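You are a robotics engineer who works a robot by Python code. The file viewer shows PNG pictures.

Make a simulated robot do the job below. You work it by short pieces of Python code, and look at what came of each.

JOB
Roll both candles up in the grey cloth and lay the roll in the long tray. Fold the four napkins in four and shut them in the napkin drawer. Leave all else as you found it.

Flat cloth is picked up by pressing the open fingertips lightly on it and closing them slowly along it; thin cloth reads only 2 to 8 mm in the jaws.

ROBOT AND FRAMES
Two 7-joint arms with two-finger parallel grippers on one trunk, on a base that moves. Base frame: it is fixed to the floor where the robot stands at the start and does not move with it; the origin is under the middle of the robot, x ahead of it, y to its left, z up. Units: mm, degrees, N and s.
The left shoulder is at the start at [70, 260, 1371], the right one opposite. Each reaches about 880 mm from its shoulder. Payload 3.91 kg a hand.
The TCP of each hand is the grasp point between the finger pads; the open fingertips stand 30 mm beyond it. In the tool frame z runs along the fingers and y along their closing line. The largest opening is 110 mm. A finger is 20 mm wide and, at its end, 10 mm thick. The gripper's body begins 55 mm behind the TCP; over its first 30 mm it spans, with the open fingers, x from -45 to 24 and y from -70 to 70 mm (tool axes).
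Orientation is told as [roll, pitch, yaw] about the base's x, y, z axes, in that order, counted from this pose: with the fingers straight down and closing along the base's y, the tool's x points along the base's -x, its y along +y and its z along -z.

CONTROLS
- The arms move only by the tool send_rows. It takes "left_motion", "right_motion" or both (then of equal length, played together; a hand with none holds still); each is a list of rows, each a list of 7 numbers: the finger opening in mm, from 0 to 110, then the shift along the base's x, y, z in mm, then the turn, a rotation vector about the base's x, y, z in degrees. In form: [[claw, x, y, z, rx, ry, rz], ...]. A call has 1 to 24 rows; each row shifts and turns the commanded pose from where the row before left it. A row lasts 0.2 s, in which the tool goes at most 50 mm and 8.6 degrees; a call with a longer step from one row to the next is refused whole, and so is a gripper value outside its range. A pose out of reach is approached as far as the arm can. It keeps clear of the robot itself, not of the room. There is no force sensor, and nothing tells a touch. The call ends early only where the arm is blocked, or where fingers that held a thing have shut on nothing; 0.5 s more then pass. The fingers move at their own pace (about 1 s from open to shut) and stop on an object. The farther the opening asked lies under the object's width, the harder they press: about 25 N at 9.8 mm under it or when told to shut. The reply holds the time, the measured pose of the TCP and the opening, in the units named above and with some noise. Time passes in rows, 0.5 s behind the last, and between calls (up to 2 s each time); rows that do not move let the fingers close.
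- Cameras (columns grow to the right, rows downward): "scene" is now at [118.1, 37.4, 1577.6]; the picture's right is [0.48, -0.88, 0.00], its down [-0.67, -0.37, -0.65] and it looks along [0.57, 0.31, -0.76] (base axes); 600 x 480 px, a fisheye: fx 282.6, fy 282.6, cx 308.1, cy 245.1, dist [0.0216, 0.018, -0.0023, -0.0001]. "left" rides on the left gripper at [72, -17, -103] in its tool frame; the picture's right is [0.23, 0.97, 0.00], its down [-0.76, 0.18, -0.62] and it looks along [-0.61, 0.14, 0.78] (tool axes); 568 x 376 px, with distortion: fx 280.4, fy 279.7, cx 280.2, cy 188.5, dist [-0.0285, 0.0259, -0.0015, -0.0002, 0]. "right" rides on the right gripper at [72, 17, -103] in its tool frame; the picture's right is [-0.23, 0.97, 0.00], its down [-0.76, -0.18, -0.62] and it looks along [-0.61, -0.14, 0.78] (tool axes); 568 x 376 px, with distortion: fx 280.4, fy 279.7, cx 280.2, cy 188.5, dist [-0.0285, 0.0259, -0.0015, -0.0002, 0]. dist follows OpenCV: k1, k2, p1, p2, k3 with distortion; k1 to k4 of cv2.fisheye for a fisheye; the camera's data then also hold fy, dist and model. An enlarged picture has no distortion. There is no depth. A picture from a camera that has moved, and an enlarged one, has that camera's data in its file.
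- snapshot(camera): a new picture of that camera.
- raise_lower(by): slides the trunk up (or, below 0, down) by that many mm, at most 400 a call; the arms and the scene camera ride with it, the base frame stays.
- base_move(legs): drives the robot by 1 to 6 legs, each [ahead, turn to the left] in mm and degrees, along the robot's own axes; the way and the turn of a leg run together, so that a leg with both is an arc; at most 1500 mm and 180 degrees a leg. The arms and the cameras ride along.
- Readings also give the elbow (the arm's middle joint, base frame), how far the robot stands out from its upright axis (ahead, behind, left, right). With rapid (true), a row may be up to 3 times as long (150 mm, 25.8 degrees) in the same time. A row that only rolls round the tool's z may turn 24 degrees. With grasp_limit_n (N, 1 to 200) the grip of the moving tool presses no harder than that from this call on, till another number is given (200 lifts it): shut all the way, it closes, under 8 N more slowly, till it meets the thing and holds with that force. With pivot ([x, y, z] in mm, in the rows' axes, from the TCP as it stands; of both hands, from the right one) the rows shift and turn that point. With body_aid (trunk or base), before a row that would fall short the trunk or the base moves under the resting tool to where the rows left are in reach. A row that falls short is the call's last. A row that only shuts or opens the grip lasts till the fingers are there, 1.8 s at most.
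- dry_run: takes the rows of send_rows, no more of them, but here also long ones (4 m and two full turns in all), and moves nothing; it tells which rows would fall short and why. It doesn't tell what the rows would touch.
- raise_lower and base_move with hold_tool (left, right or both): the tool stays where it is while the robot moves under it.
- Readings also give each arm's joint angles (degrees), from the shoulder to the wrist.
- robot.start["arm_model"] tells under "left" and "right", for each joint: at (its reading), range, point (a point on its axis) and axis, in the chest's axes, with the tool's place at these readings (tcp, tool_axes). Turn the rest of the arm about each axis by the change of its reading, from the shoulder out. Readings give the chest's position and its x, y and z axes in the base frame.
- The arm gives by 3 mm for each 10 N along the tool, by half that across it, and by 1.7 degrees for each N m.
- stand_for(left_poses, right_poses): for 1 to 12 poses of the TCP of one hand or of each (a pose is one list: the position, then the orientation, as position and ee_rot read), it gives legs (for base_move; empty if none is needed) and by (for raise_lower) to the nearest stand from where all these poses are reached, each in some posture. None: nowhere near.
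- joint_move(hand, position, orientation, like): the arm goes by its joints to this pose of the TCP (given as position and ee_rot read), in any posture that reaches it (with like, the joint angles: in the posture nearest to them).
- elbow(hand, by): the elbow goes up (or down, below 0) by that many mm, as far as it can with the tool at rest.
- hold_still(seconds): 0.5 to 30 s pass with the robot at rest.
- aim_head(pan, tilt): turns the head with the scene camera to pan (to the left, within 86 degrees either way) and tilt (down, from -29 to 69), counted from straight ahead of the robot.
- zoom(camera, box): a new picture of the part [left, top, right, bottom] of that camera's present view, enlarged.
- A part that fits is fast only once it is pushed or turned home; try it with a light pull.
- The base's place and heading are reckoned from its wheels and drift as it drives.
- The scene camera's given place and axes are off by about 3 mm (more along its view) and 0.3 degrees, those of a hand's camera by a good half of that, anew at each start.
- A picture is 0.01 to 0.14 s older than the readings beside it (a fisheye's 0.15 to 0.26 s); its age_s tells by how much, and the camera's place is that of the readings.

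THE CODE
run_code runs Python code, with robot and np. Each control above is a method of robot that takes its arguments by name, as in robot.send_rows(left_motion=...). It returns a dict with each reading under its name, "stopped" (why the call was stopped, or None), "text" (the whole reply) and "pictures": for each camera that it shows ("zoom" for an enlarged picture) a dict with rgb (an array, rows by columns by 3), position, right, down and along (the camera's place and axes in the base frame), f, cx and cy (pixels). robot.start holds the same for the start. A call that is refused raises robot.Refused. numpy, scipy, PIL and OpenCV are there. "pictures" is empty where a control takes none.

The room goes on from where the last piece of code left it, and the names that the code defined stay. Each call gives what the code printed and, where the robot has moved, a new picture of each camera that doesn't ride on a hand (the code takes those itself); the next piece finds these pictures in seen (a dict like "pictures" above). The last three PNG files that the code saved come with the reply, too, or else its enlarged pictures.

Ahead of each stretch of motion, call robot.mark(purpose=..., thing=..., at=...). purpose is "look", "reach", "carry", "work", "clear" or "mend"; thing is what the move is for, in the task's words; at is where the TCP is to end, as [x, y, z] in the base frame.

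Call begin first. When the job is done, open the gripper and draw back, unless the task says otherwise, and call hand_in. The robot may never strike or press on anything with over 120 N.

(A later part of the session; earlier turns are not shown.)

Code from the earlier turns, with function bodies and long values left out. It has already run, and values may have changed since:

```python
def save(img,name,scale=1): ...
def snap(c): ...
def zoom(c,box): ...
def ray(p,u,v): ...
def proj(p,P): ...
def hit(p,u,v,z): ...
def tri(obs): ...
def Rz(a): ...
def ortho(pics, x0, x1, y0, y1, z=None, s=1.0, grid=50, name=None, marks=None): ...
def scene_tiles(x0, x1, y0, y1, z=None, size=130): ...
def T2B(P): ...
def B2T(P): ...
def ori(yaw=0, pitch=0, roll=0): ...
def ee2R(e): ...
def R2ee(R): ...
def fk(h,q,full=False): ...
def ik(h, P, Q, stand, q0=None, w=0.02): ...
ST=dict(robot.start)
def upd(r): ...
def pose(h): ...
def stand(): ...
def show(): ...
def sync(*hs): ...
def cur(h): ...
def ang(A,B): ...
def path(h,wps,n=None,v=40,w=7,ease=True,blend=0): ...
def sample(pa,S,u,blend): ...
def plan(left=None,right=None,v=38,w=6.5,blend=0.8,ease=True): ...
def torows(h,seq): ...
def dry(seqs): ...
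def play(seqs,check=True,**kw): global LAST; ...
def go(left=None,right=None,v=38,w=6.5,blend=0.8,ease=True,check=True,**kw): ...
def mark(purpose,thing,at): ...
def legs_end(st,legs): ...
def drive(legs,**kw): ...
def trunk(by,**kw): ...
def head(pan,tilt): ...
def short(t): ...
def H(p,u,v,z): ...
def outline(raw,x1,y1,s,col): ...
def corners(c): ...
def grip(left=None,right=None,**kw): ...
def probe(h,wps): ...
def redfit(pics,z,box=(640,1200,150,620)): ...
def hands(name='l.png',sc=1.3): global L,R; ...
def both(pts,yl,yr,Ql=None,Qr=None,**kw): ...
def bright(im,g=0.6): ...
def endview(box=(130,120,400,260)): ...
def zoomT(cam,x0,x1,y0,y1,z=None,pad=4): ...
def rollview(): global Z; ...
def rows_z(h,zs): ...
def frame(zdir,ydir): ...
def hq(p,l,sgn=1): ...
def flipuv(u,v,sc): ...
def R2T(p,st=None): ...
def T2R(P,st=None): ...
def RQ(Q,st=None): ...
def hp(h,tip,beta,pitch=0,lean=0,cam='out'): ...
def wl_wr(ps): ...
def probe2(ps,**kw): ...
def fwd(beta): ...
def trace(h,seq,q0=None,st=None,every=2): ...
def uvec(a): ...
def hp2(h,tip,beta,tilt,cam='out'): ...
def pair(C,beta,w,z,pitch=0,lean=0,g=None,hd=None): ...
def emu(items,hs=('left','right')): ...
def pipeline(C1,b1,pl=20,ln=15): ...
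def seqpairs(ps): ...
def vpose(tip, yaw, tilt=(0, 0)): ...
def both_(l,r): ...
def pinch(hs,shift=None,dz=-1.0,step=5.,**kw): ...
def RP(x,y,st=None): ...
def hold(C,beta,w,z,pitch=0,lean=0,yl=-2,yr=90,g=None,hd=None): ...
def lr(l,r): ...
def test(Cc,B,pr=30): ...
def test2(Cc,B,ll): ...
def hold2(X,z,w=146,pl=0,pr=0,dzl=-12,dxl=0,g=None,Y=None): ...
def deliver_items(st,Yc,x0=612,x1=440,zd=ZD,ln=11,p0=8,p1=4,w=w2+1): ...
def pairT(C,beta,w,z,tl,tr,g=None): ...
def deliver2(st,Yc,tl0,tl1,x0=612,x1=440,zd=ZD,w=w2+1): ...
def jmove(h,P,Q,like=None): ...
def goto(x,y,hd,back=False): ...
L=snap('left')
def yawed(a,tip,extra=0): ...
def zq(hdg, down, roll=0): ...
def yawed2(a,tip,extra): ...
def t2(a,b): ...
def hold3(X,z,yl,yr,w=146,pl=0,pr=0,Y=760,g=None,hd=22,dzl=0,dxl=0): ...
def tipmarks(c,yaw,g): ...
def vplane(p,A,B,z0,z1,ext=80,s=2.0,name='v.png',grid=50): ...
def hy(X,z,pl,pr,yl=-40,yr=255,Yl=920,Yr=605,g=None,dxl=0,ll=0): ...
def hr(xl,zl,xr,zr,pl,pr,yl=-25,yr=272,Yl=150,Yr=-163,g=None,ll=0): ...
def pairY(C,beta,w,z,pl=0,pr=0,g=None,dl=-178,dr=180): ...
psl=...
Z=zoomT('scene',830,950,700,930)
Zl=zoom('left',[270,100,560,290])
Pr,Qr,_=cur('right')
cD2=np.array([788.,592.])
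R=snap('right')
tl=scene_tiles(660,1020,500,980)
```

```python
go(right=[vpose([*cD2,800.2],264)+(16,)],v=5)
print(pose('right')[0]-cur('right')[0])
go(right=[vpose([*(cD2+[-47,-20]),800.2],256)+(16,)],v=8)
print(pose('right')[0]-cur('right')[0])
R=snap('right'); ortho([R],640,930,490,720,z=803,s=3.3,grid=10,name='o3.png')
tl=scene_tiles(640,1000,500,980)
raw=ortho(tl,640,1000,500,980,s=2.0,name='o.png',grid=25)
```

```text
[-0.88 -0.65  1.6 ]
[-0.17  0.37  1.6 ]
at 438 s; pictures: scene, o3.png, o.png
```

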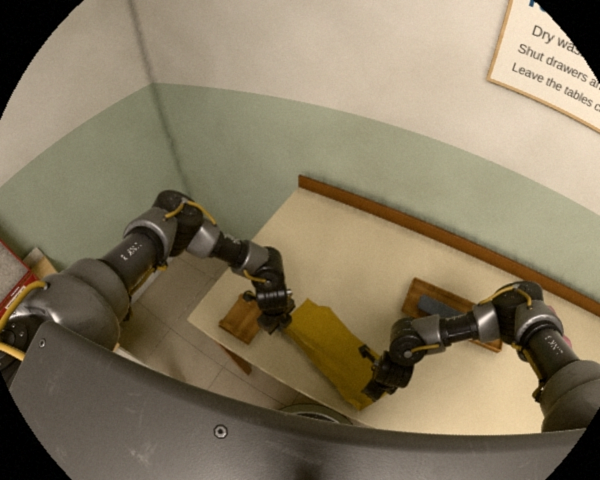

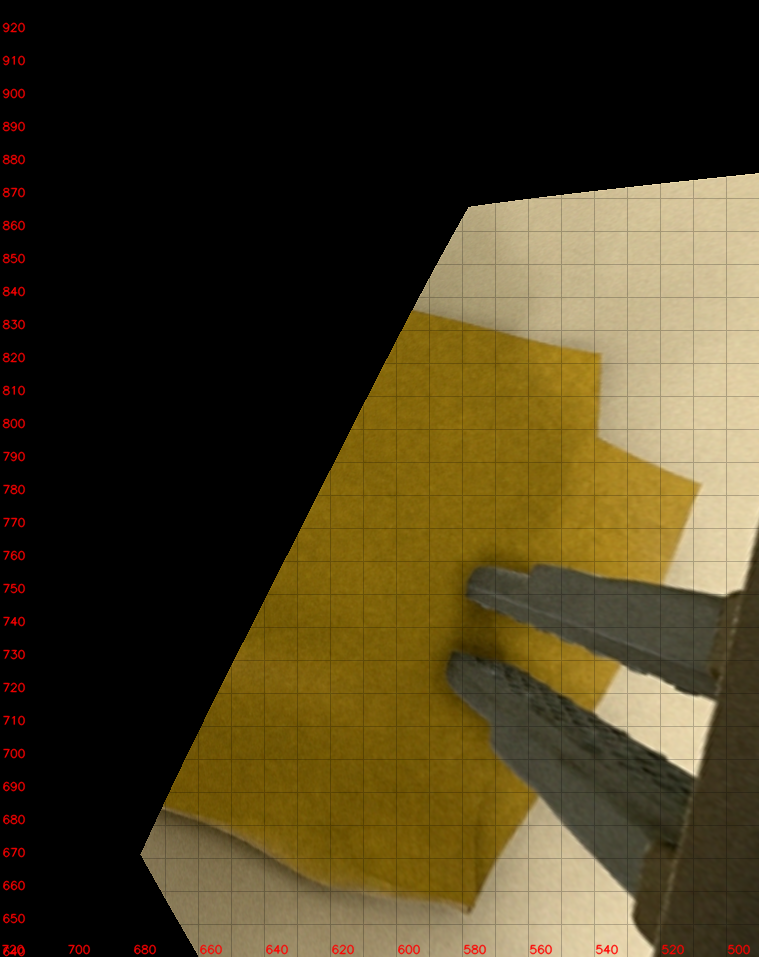

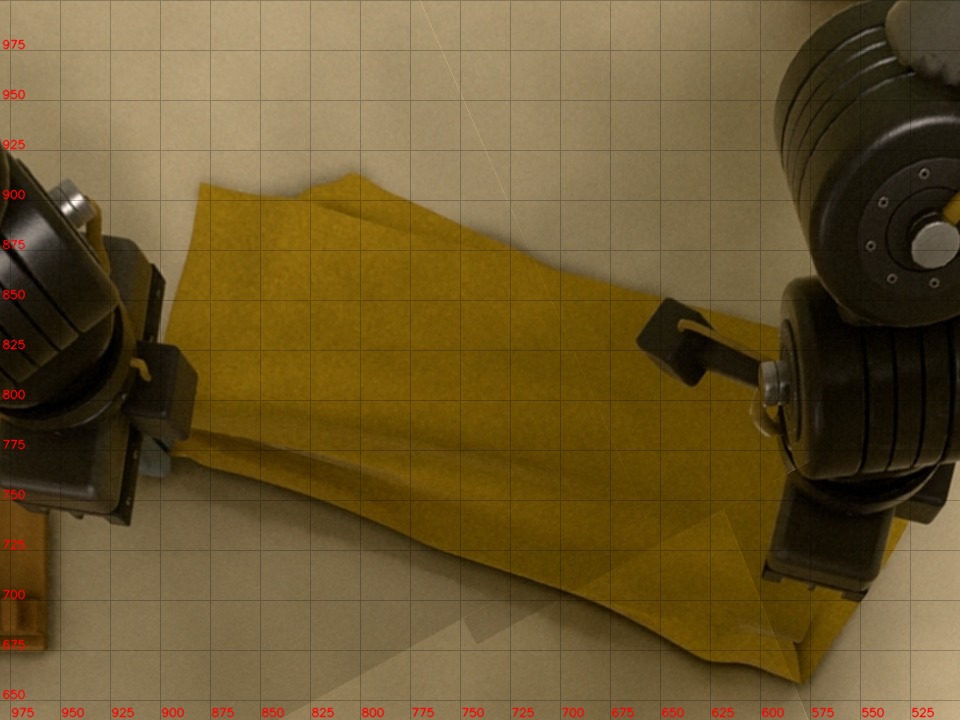

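```python
R=snap('right'); save(R['rgb'],'l.png',1.5)
uv=proj(R,T2B([[795,525,803]]))[0]; print(uv)
Zr=zoom('right',[max(0,uv[0]-75),max(0,uv[1]-60),min(568,uv[0]+60),uv[1]+50]); save(bright(Zr['rgb'],.8),'z2.png',1.7)
Z=zoomT('scene',820,930,640,900); save(bright(Z['rgb'],0.7),'z1.png',1.6)
```

```text
[403.1  170.24]
at 438 s; pictures: l.png, z2.png, z1.png
```

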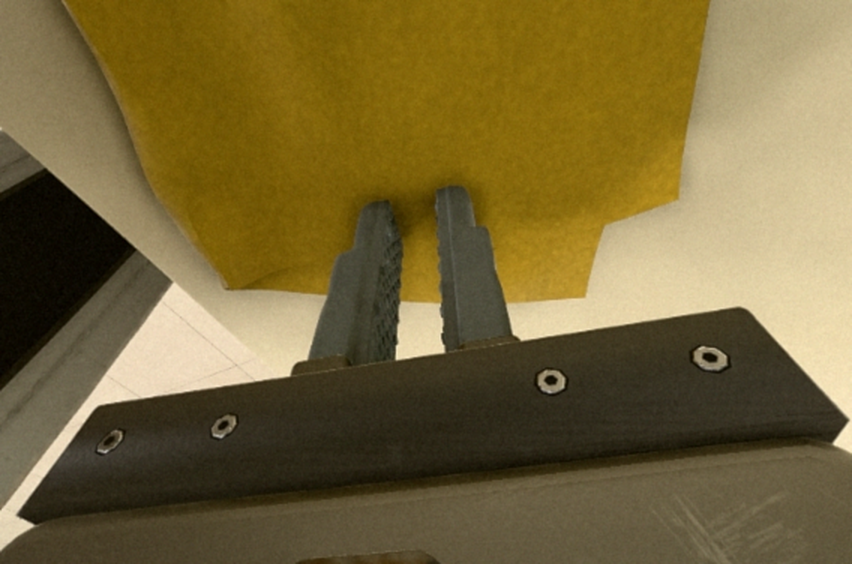

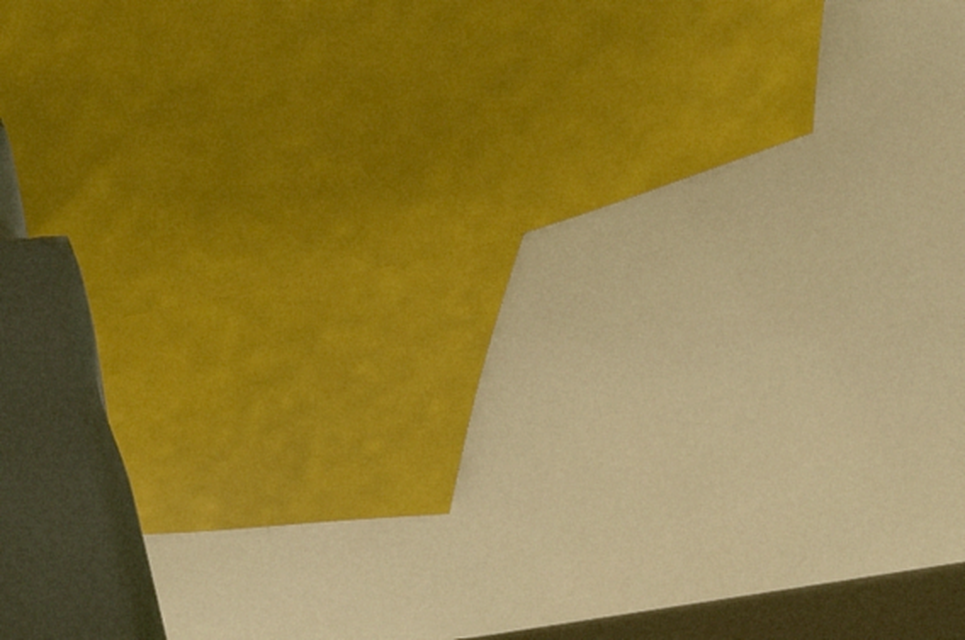

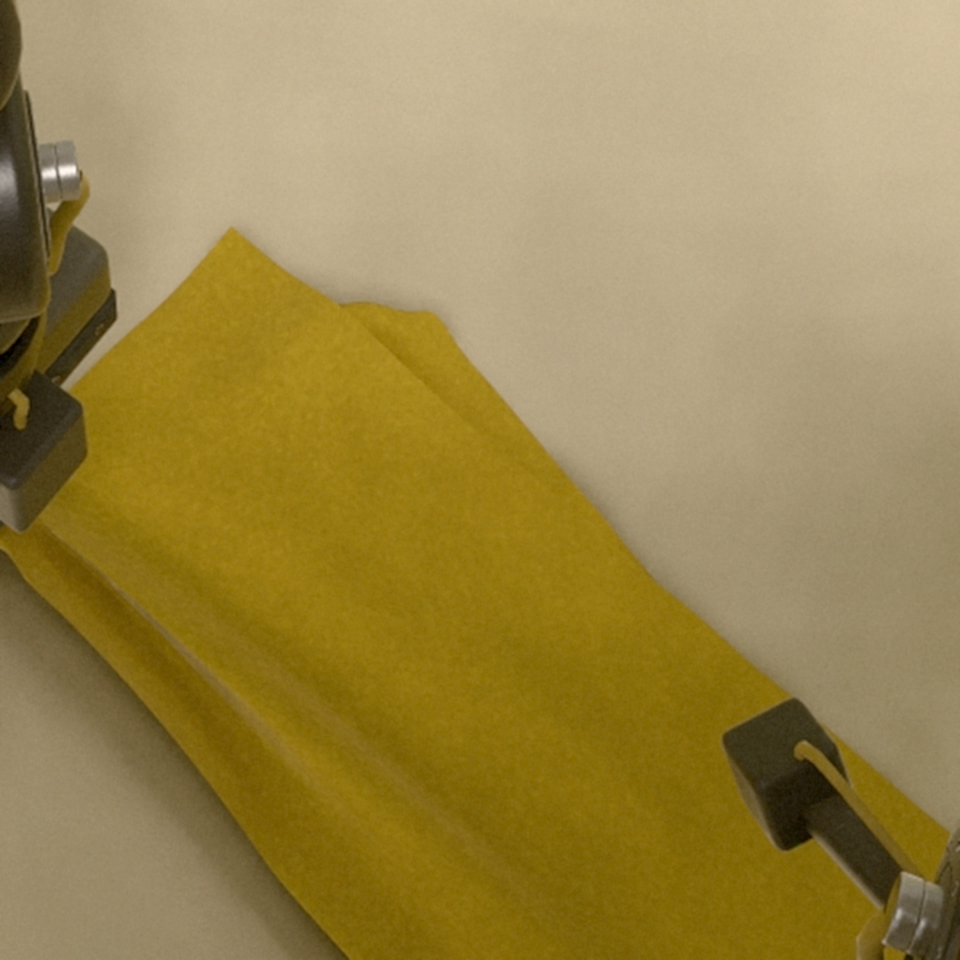

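```python
cP=np.array([745.,580.]); yP=253
mark('work','yellow napkin (square the first fold)',vpose([*(cP+[-42,3]),802],yP-8)[0])
go(right=[vpose([741,573,805],255)+(20,),vpose([*cP,806],yP)+(34,),vpose([*cP,806],yP)+(34,)],v=5,ease=False)
go(right=[vpose([*cP,800.4],yP)+(34,)],v=4)
print(pose('right')[0]-cur('right')[0],ST['right_gripper_width'])
ok=pinch(['right']); print(ok)
R=snap('right'); save(bright(R['rgb'],.8),'l.png',1.8)
```

```text
[-0.53 -0.74  1.4 ] 33.9
{'right': (2.3, [-0.4, -0.5, 2.4])}
True
at 443 s; pictures: scene, l.png
```

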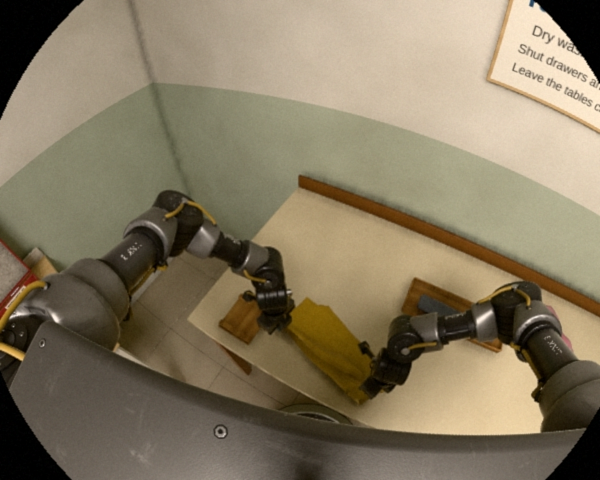

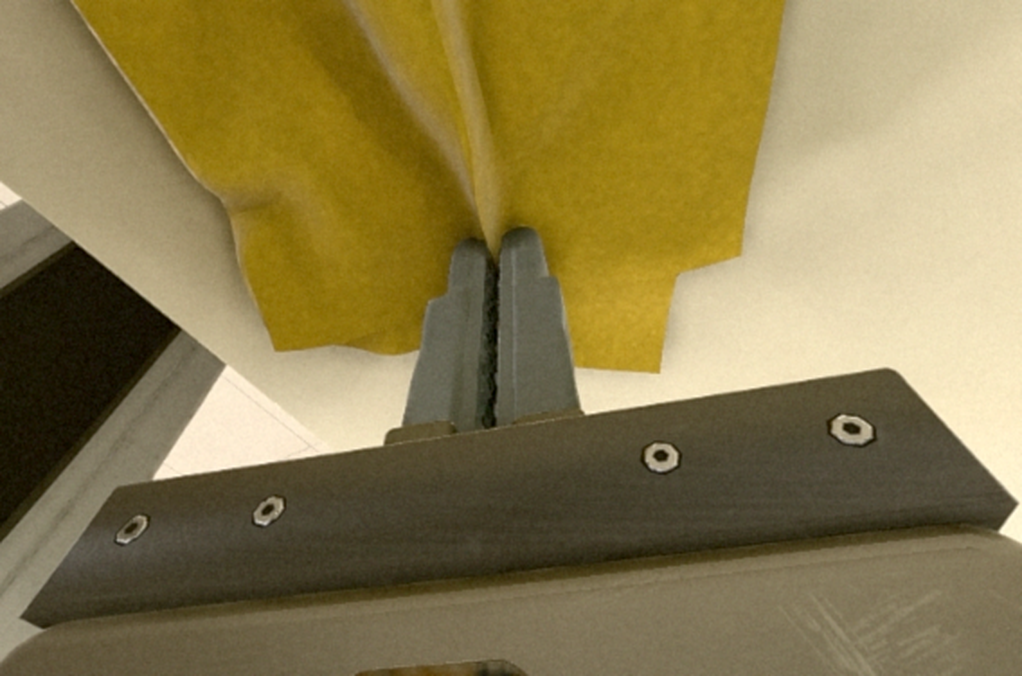

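```python
go(right=[vpose([*(cP+[-4,1]),812],yP),vpose([*(cP+[-42,4]),812],yP-7)],v=9,blend=0.5)
print(ST['right_gripper_width'])
R=snap('right'); ortho([R],620,900,480,720,z=803,s=3.3,grid=10,name='o3.png')
tl=scene_tiles(620,1000,480,980)
raw=ortho(tl,620,1000,480,980,s=2.0,name='o.png',grid=25)
```

```text
2.2
at 445 s; pictures: scene, o3.png, o.png
```

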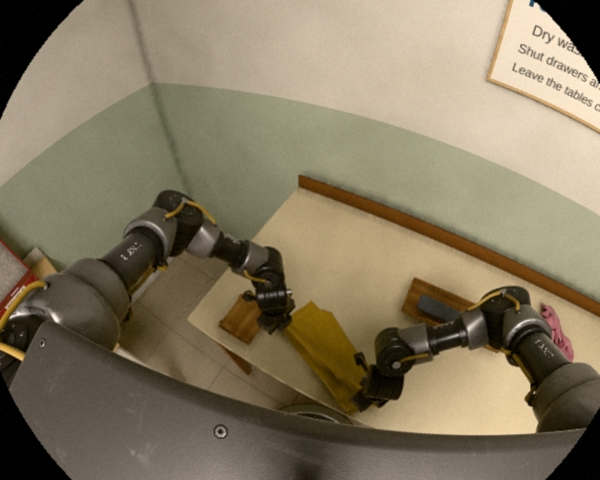

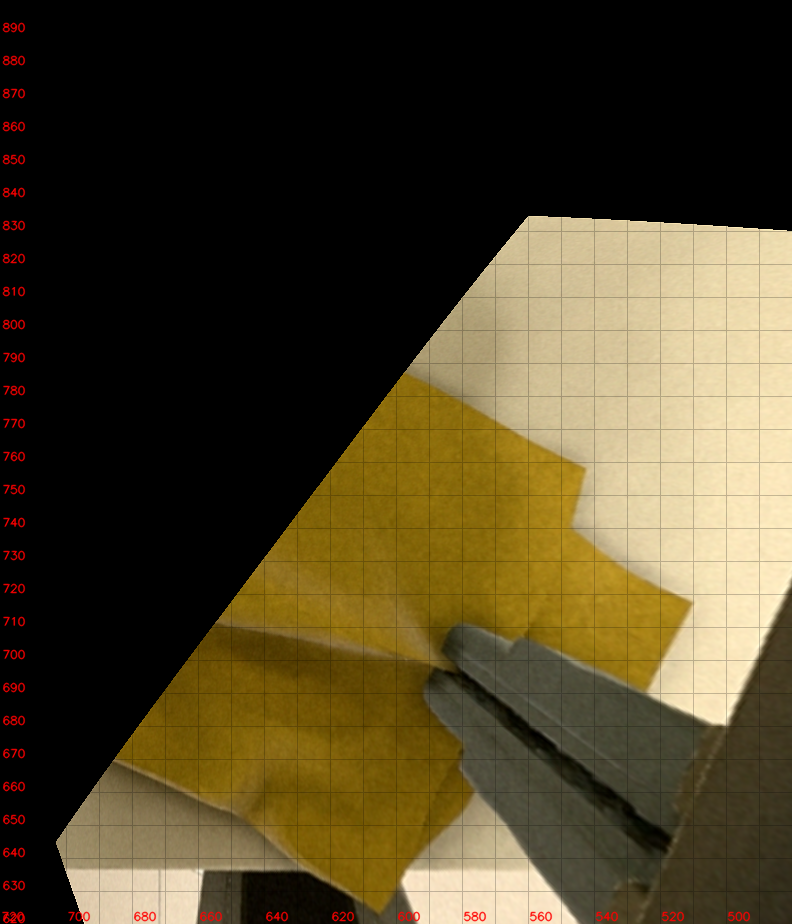

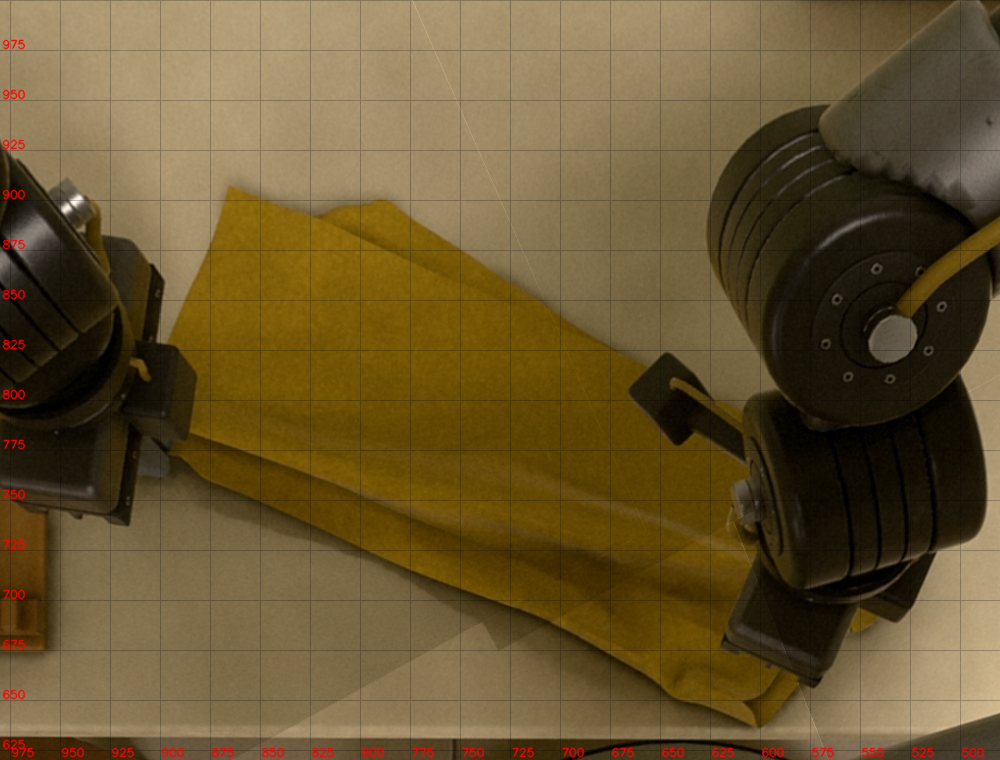

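```python
s0=stand()
def planX(A,Dp,bt=62,ll=15,lr_=15,cam='in'):
    u=uvec(bt); n=fwd(bt)
    out=[]
    for d,z in ((0,830),(0,802),(-38,802),(-38,830)):
        out.append({'left':hp2('left',[*(np.array(Dp)+d*n),z],bt,-ll*u)+(None,),'right':hp2('right',[*A,z],bt,lr_*u)+(None,)})
    return out
for hd_,dx in ((16.8,0),(5,0),(5,-50),(-5,-50)):
  for zc in (1428,1360):
    st=(s0[0]+dx,s0[1],hd_,zc)
    it=[(st,p) for p in planX([712,532],[740,645])]
    it+=[(st,pair([772,715],152,72,830,0,11,hd=hd_)),(st,pair([772,715],152,72,801,0,11,hd=hd_))]
    print(hd_,dx,zc,emu(it)[:260])
```

```text
16.8 0 1428 right hand would fall short: row 1, 2, 3, 4, 5, 6 (row 1: joint 3, 7 at its end (1 is at the shoulder); short by 18.0 mm and 49.0 degrees; another posture of the arm reaches the last pose
16.8 0 1360 right hand would fall short: row 1, 2, 3, 4, 5, 6 (row 1: joint 3, 7 at its end (1 is at the shoulder); short by 21.0 mm and 38.0 degrees; another posture of the arm reaches the last pose
5 0 1428 every row is in reach
5 0 1360 every row is in reach
5 -50 1428 every row is in reach
5 -50 1360 every row is in reach
-5 -50 1428 right hand would fall short: row 5, 6 (row 5: the arm would meet the robot's body; short by 21.0 mm and 9.0 degrees; the last pose is in reach with the trunk moved by -100.0 mm
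-5 -50 1360 right hand would fall short: row 6 (row 6: the arm would meet the robot's body; short by 20.0 mm and 0.0 degrees; the last pose is in reach with the trunk moved by -50.0 mm
at 445 s; pictures: scene
```

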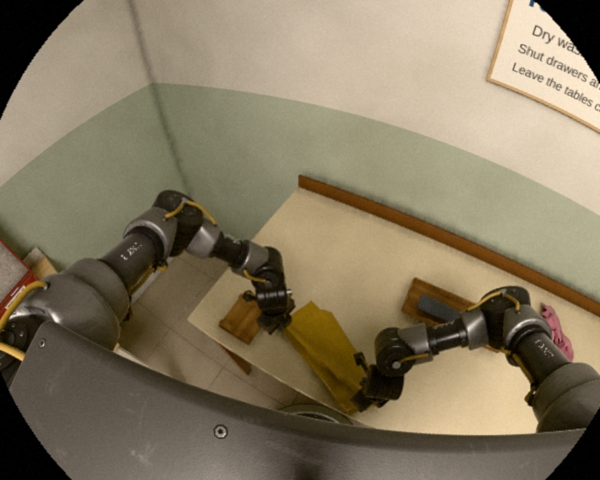

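```python
def planX2(A,Dp,yr,yl,bt=62,ll=12,lr_=12):
    u=uvec(bt); n=fwd(bt)
    return [{'left':vpose([*(np.array(Dp)+d*n),z],yl,-ll*u)+(None,),'right':vpose([*A,z],yr,lr_*u)+(None,)} for d,z in ((0,830),(0,802),(-38,802),(-38,830))]
for yr in (152,120):
  for yl in (-118,-90):
    it=[(s0,p) for p in planX2([712,532],[740,645],yr,yl)]
    it+=[(s0,pair([772,715],152,72,830,0,11)),(s0,pair([772,715],152,72,801,0,11)),(s0,pair([800,700],145,72,900,5,11)),(s0,pair([840,680],135,72,990,10,11))]
    print(yr,yl,emu(it)[:300])
```

```text
152 -118 every row is in reach
152 -90 every row is in reach
120 -118 every row is in reach
120 -90 every row is in reach
at 445 s; pictures: scene
```

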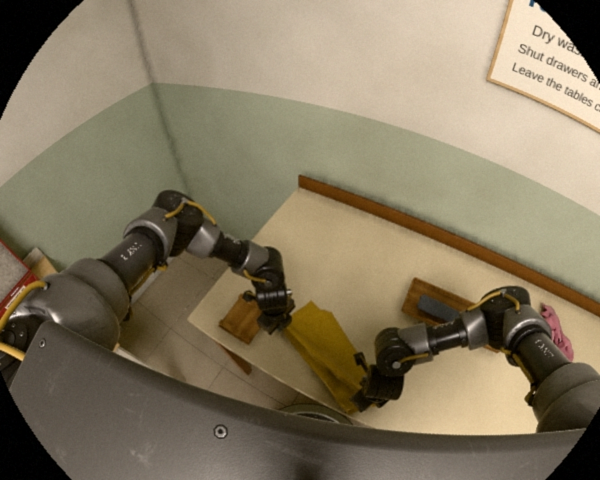

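```python
cQ=cP+[8,-2]
mark('work','yellow napkin (square the first fold)',vpose([*cQ,801],yP)[0])
go(right=[vpose([*(cQ+[-6,0]),810],yP),vpose([*cQ,806],yP),vpose([*cQ,801.2],yP)],v=10,blend=0.3)
Pr,Qr,_=cur('right'); Pl,Ql,_=cur('left')
play({'right':[(Pr,Qr,g) for g in(12,20,28,36,40,40)],'left':[(Pl,Ql,g) for g in(12,20,24,24,24,24)]},check=False)
mark('reach','yellow napkin (square the first fold)',[760,660,860])
go(right=[(Pr+[0,-4,30],Qr,36),vpose([770,500,850],170,8*uvec(70))+(12,)],left=[(Pl+[0,0,35],Ql,24),vpose([775,740,860],-105,-8*uvec(70))+(12,)],v=34,w=8)
hands()
tl=scene_tiles(620,1000,480,980)
raw=ortho(tl,620,1000,480,980,s=2.0,name='o.png',grid=25)
ortho([R,L],620,1000,480,980,z=803,s=2,grid=25,name='o3.png')
```

```text
at 457 s; pictures: scene, l.png, o.png, o3.png
```

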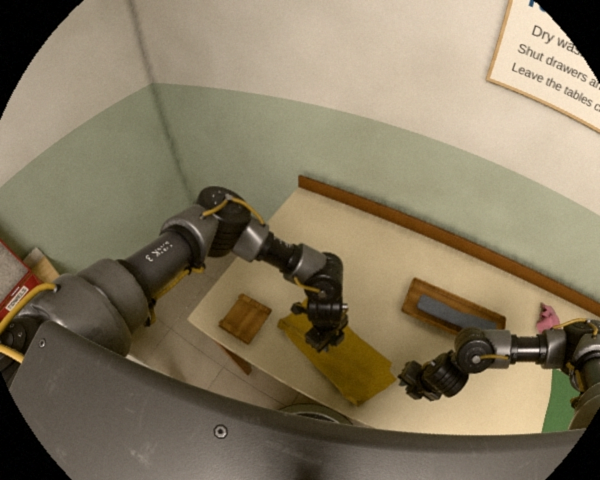

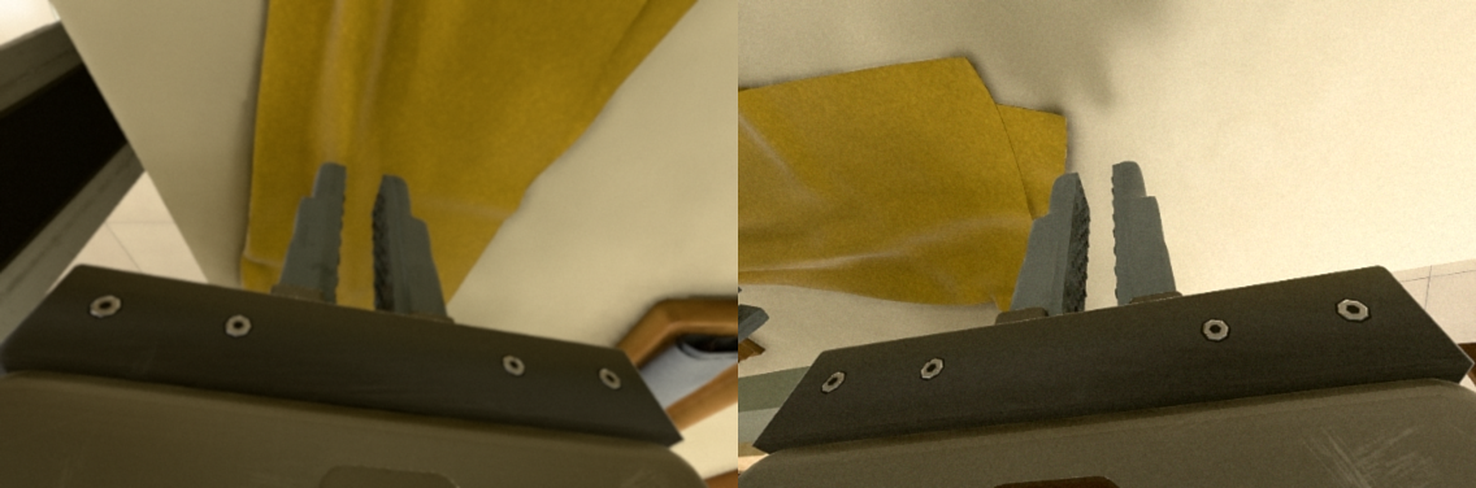

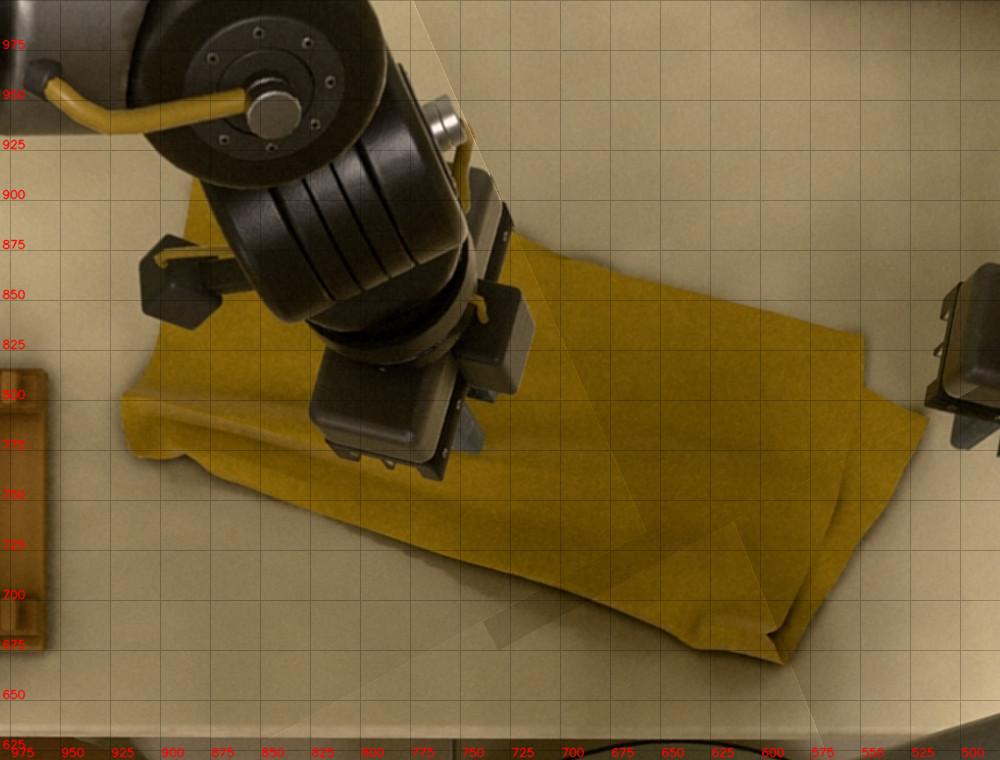

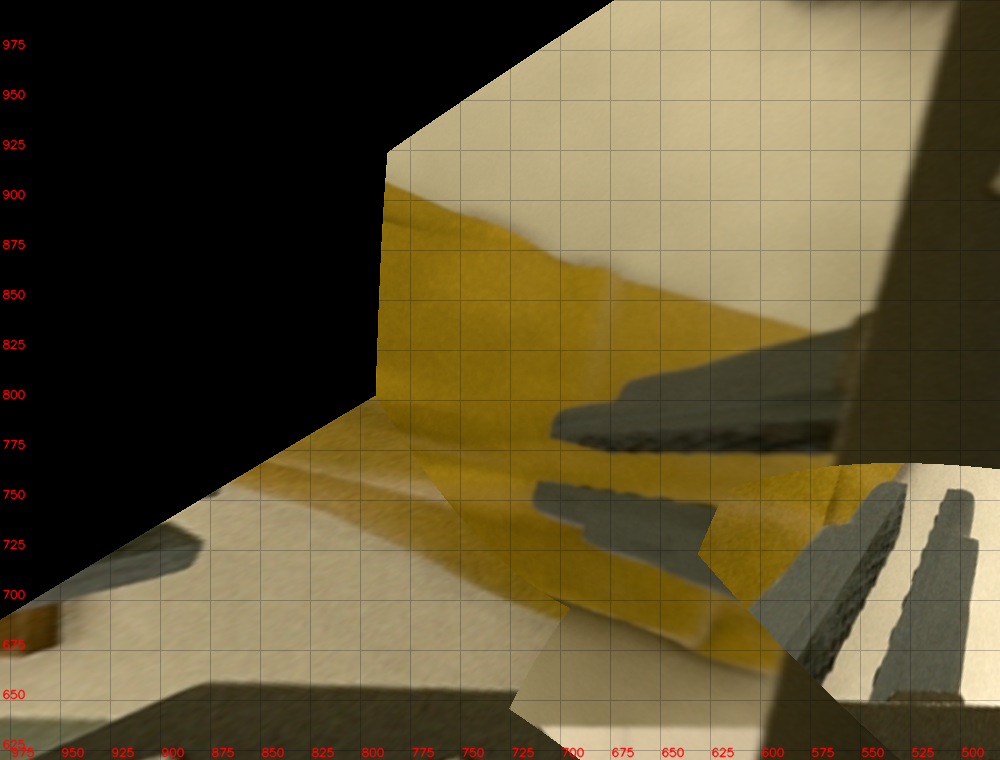

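```python
u=uvec(72); n=fwd(72); A=np.array([783.,541.]); Dp=np.array([760.,658.])
Rr=lambda z: vpose([*A,z],162,12*u)+(0,)
Ll=lambda d,z,e=0,y=0: vpose([*(Dp+d*n+e*u),z],-108+y,-12*u)+(12,)
mark('work','yellow napkin (square the first fold)',Ll(-32,803)[0])
go(left=[Ll(0,822),Ll(0,807),Ll(0,802.2)],right=[Rr(822),Rr(807),Rr(800.9)],v=22,blend=0.4)
for h in('left','right'): print(h,pose(h)[0]-cur(h)[0])
hands('l0.png')
go(left=[Ll(-32,802.2,-7,-6)],v=7)
hands()
tl=scene_tiles(620,1000,480,980)
raw=ortho(tl,620,1000,480,980,s=2.0,name='o.png',grid=25)
```

```text
right off by [-0.8 -0.8  2.3]
left [-0.68 -0.23  1.46]
right [-0.79 -0.8   2.26]
at 460 s; pictures: scene, l0.png, l.png, o.png
```

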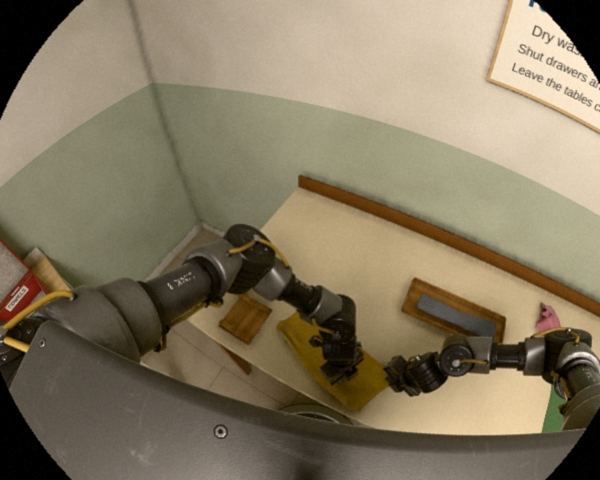

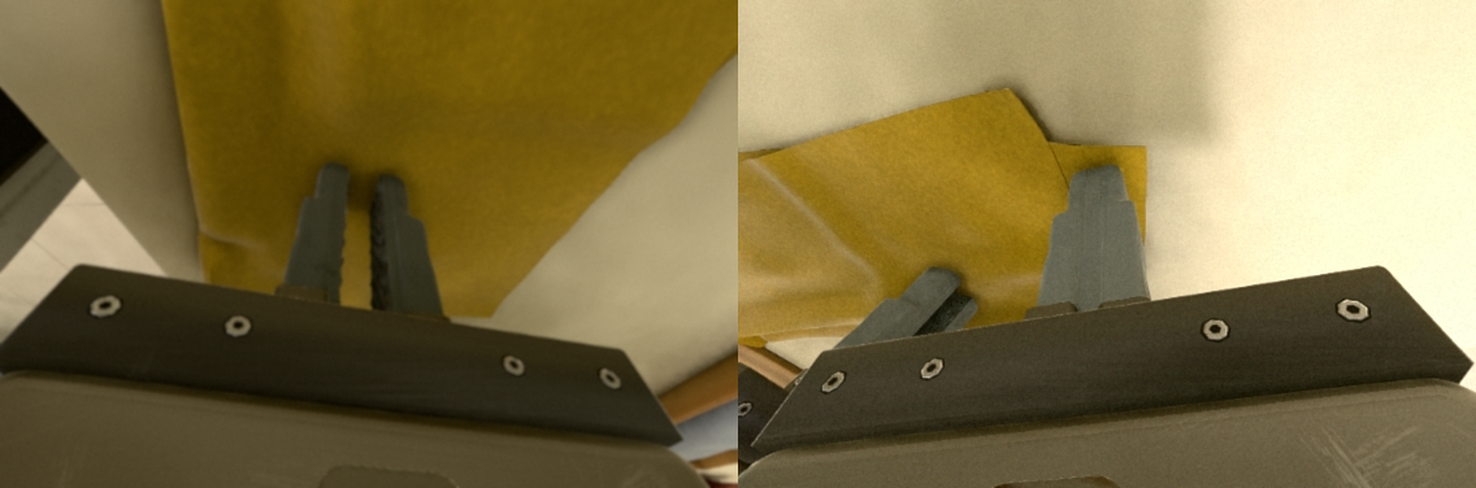

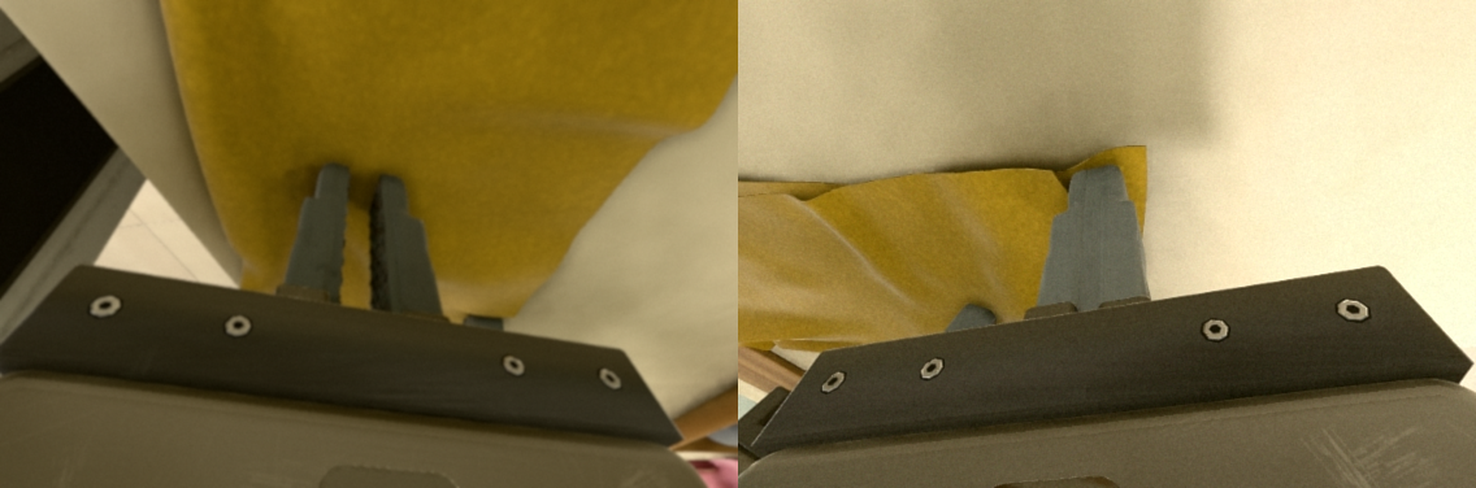

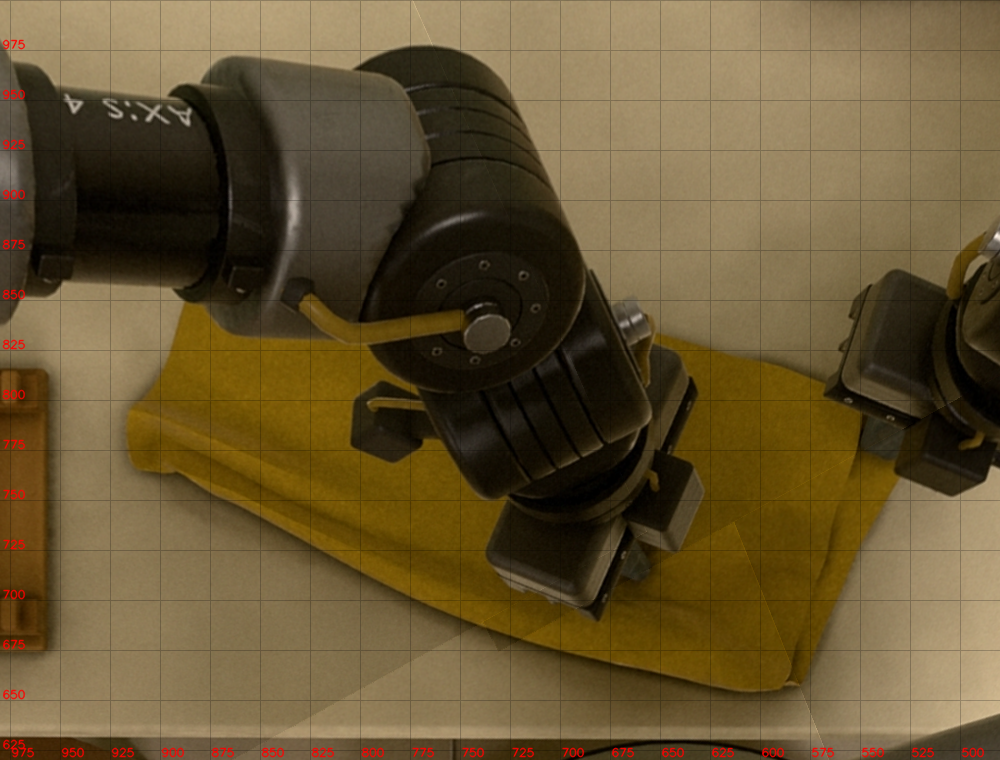

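```python
Pl,Ql,_=cur('left'); Pr,Qr,_=cur('right')
ph=pair([778,720],158,80,862,0,11,g=42)
up={'left':(Pl+[0,3,30],Ql,14),'right':(Pr+[0,-8,30],Qr,12)}
mid={'left':vpose([705,735,862],-60,-11*uvec(120))+(30,),'right':vpose([830,600,862],160,11*uvec(120))+(30,)}
print(probe2([up,mid,ph]))
mark('reach','middle of the folded yellow napkin',ph['left'][0])
go(**wl_wr([up,mid,ph]),v=34,w=8)
hands()
tl=scene_tiles(620,1000,480,980)
raw=ortho(tl,620,1000,480,980,s=2.0,name='o.png',grid=25)
ortho([R],700,960,480,920,z=803,s=2.2,grid=25,name='o3.png')
```

```text
OK
at 464 s; pictures: scene, l.png, o.png, o3.png
```

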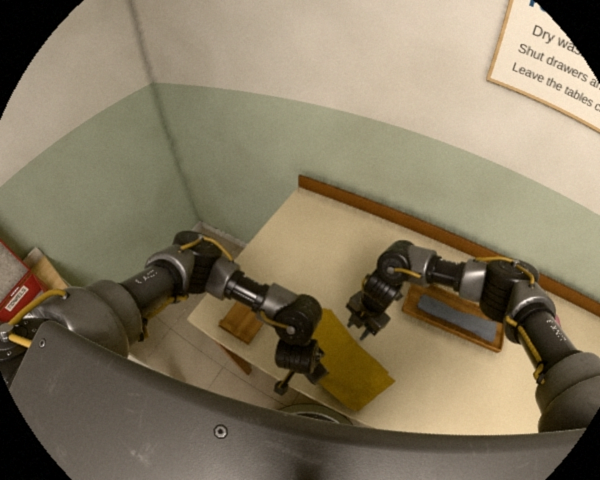

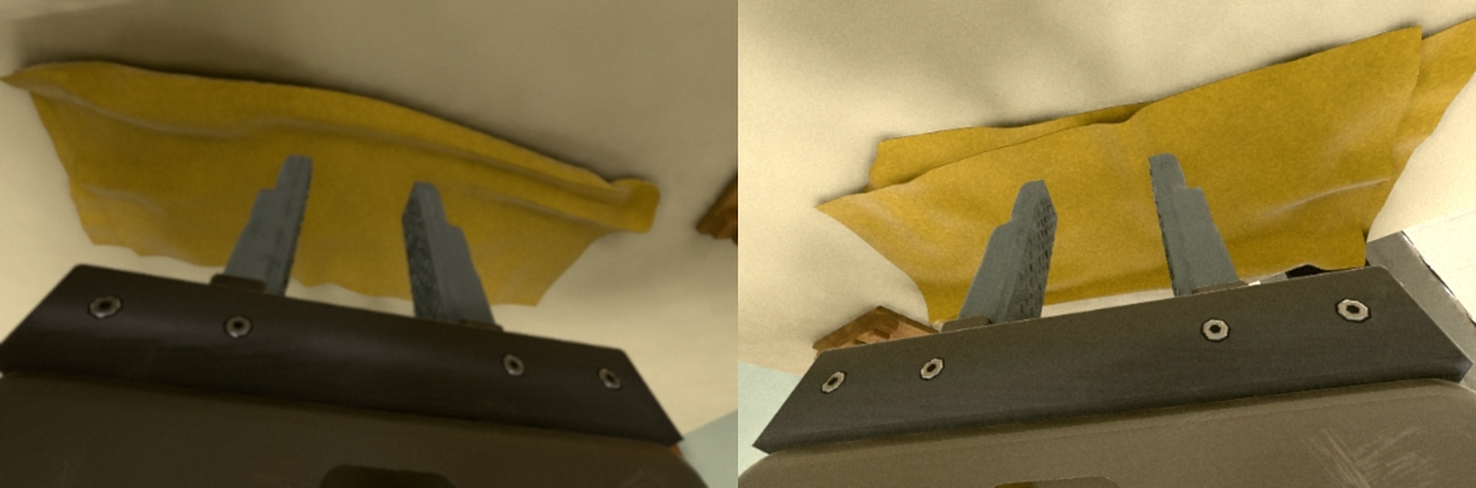

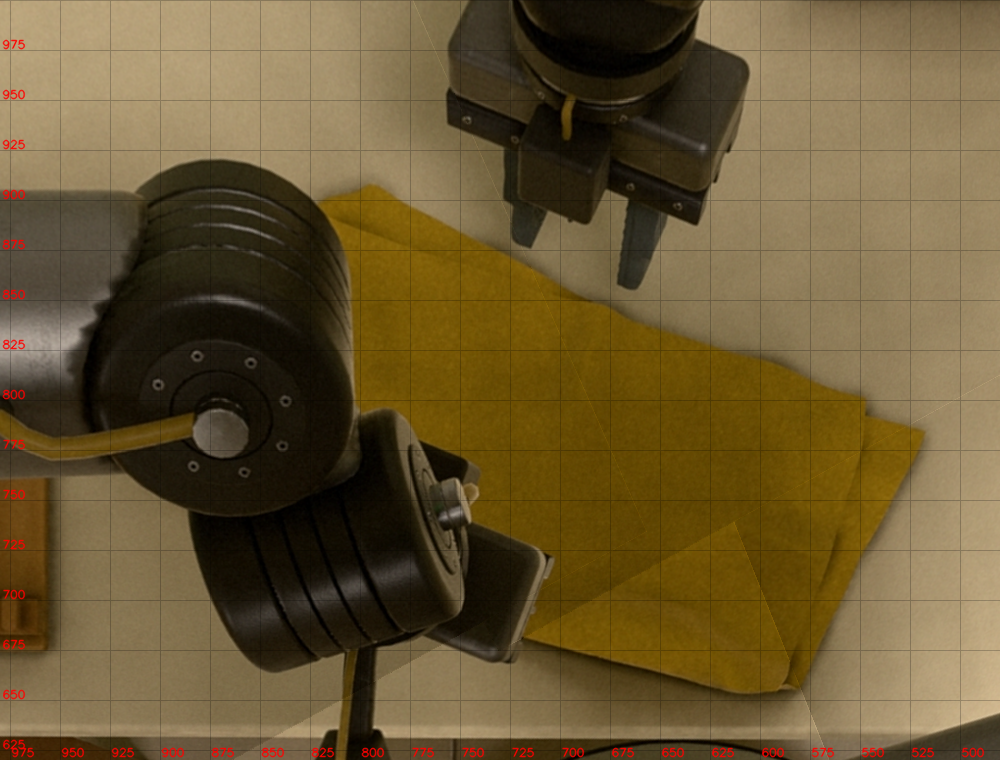

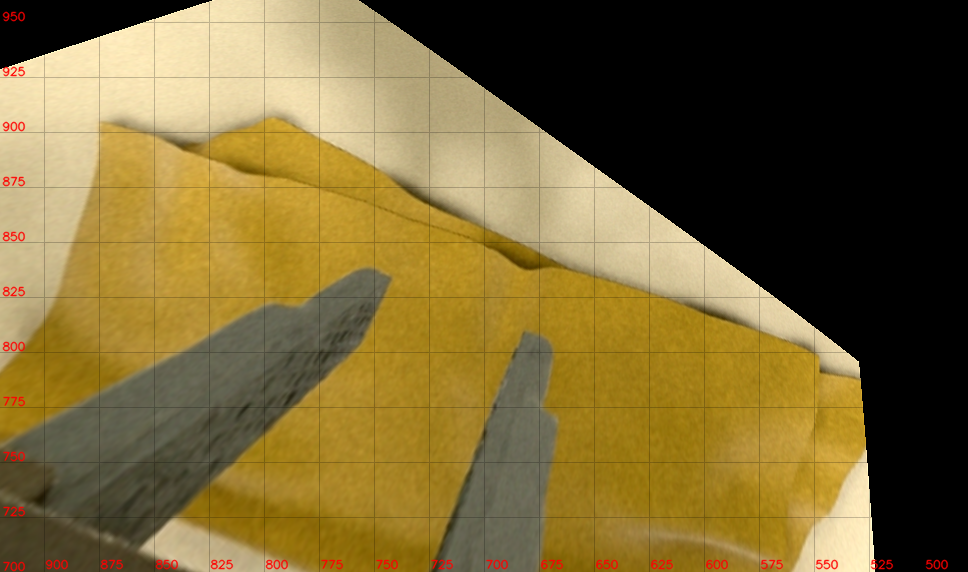

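```python
tR=np.array([840.2,700.6]); tL=np.array([706.,749.])
def two(tL,tR,bl,br,z,g,ln=11,zr=None):
    return {'left':hp2('left',[*tL,z],bl,-ln*uvec(bl))+(g,),'right':hp2('right',[*tR,z if zr is None else zr],br,ln*uvec(br))+(g,)}
p=two(tL,tR,160,155,818,38)
print(probe2([p]))
go(**wl_wr([p]),v=26)
hands()
Zl=zoom('left',[130,50,430,240]); Zr=zoom('right',[130,50,430,240])
ortho([Zl],660,760,680,820,z=804,s=6,grid=10,name='o.png',marks=tipmarks(tL,160,38))
ortho([Zr],800,900,630,770,z=802,s=6,grid=10,name='o3.png',marks=tipmarks(tR,155,38))
```

```text
OK
at 465 s; pictures: scene, l.png, o.png, o3.png
```

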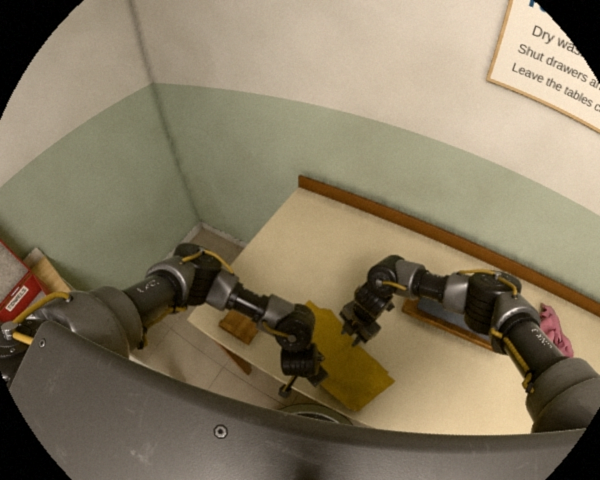

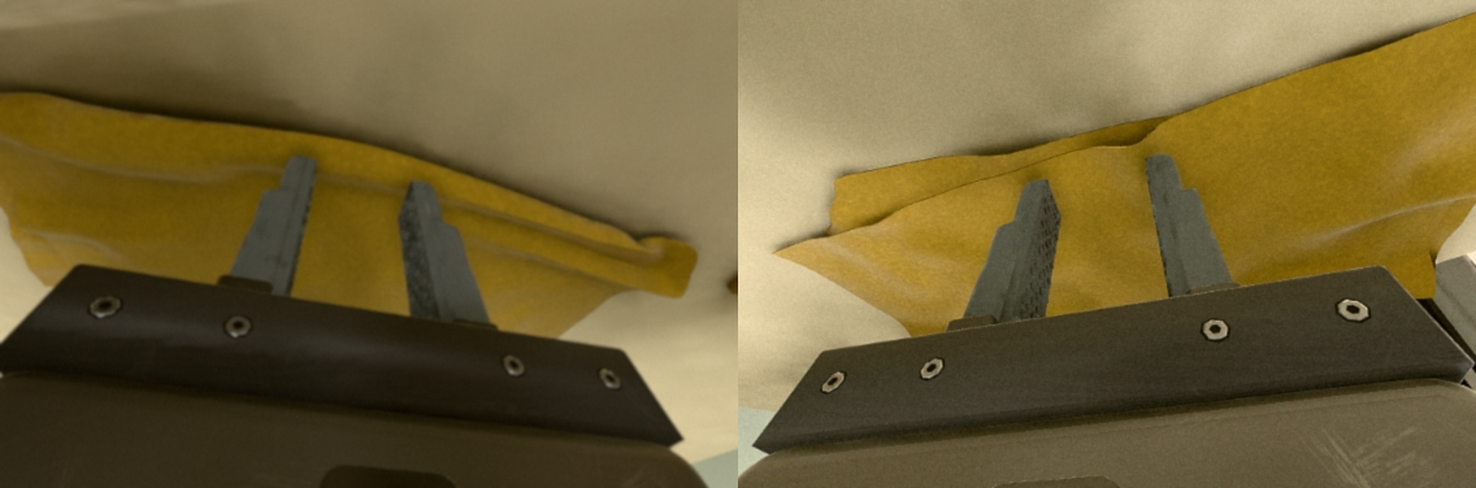

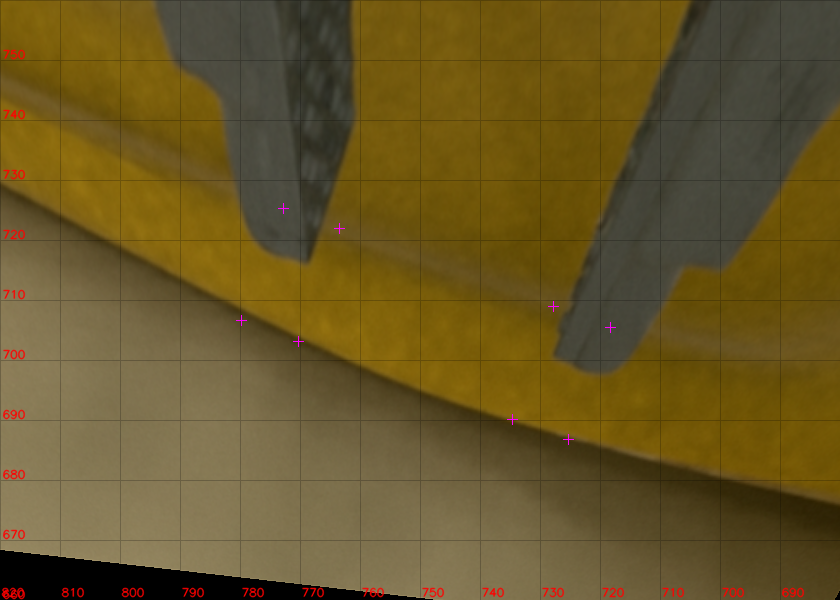

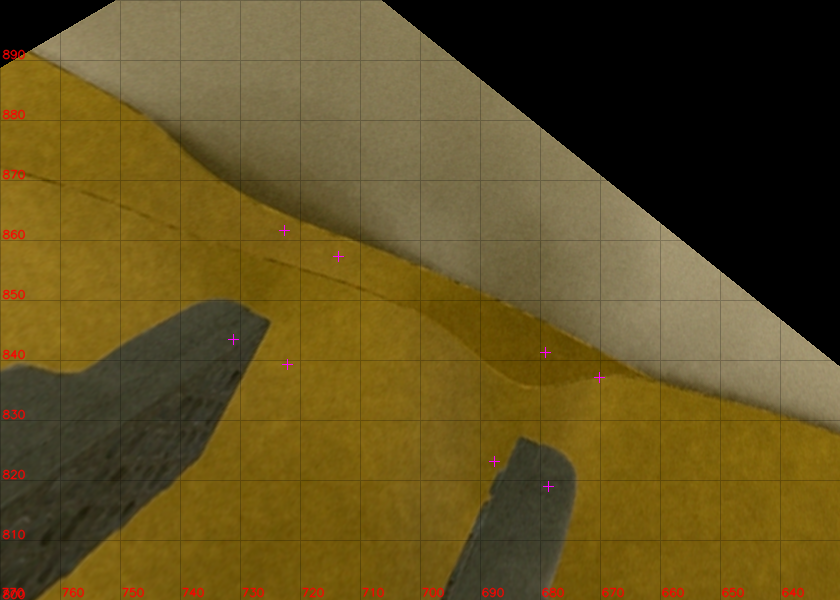

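```python
tL=np.array([713.5,746.]); tR=np.array([839.8,700.8])
p=two(tL,tR,160,155,807,38); p2=two(tL,tR,160,155,801.4,38,zr=801.1)
mark('work','yellow napkin (second fold)',p2['left'][0])
go(**wl_wr([p,p2]),v=7,blend=0.3)
for h in('left','right'): print(h,pose(h)[0]-cur(h)[0],ST[h+'_gripper_width'])
hands('l0.png')
ok=pinch(['left','right']); print(ok)
hands()
```

```text
right off by [-0.7 -1.2  2.6]
left [-0.75  0.15  2.05] 37.4
right [-0.72 -1.16  2.55] 38.2
left off by [-0.9 -0.3  3. ]
right off by [-1.1 -1.4  3.5]
{'left': (2.5, [-0.9, -0.3, 3.0]), 'right': (4.1, [-1.1, -1.4, 3.5])}
True
at 474 s; pictures: scene, l0.png, l.png
```

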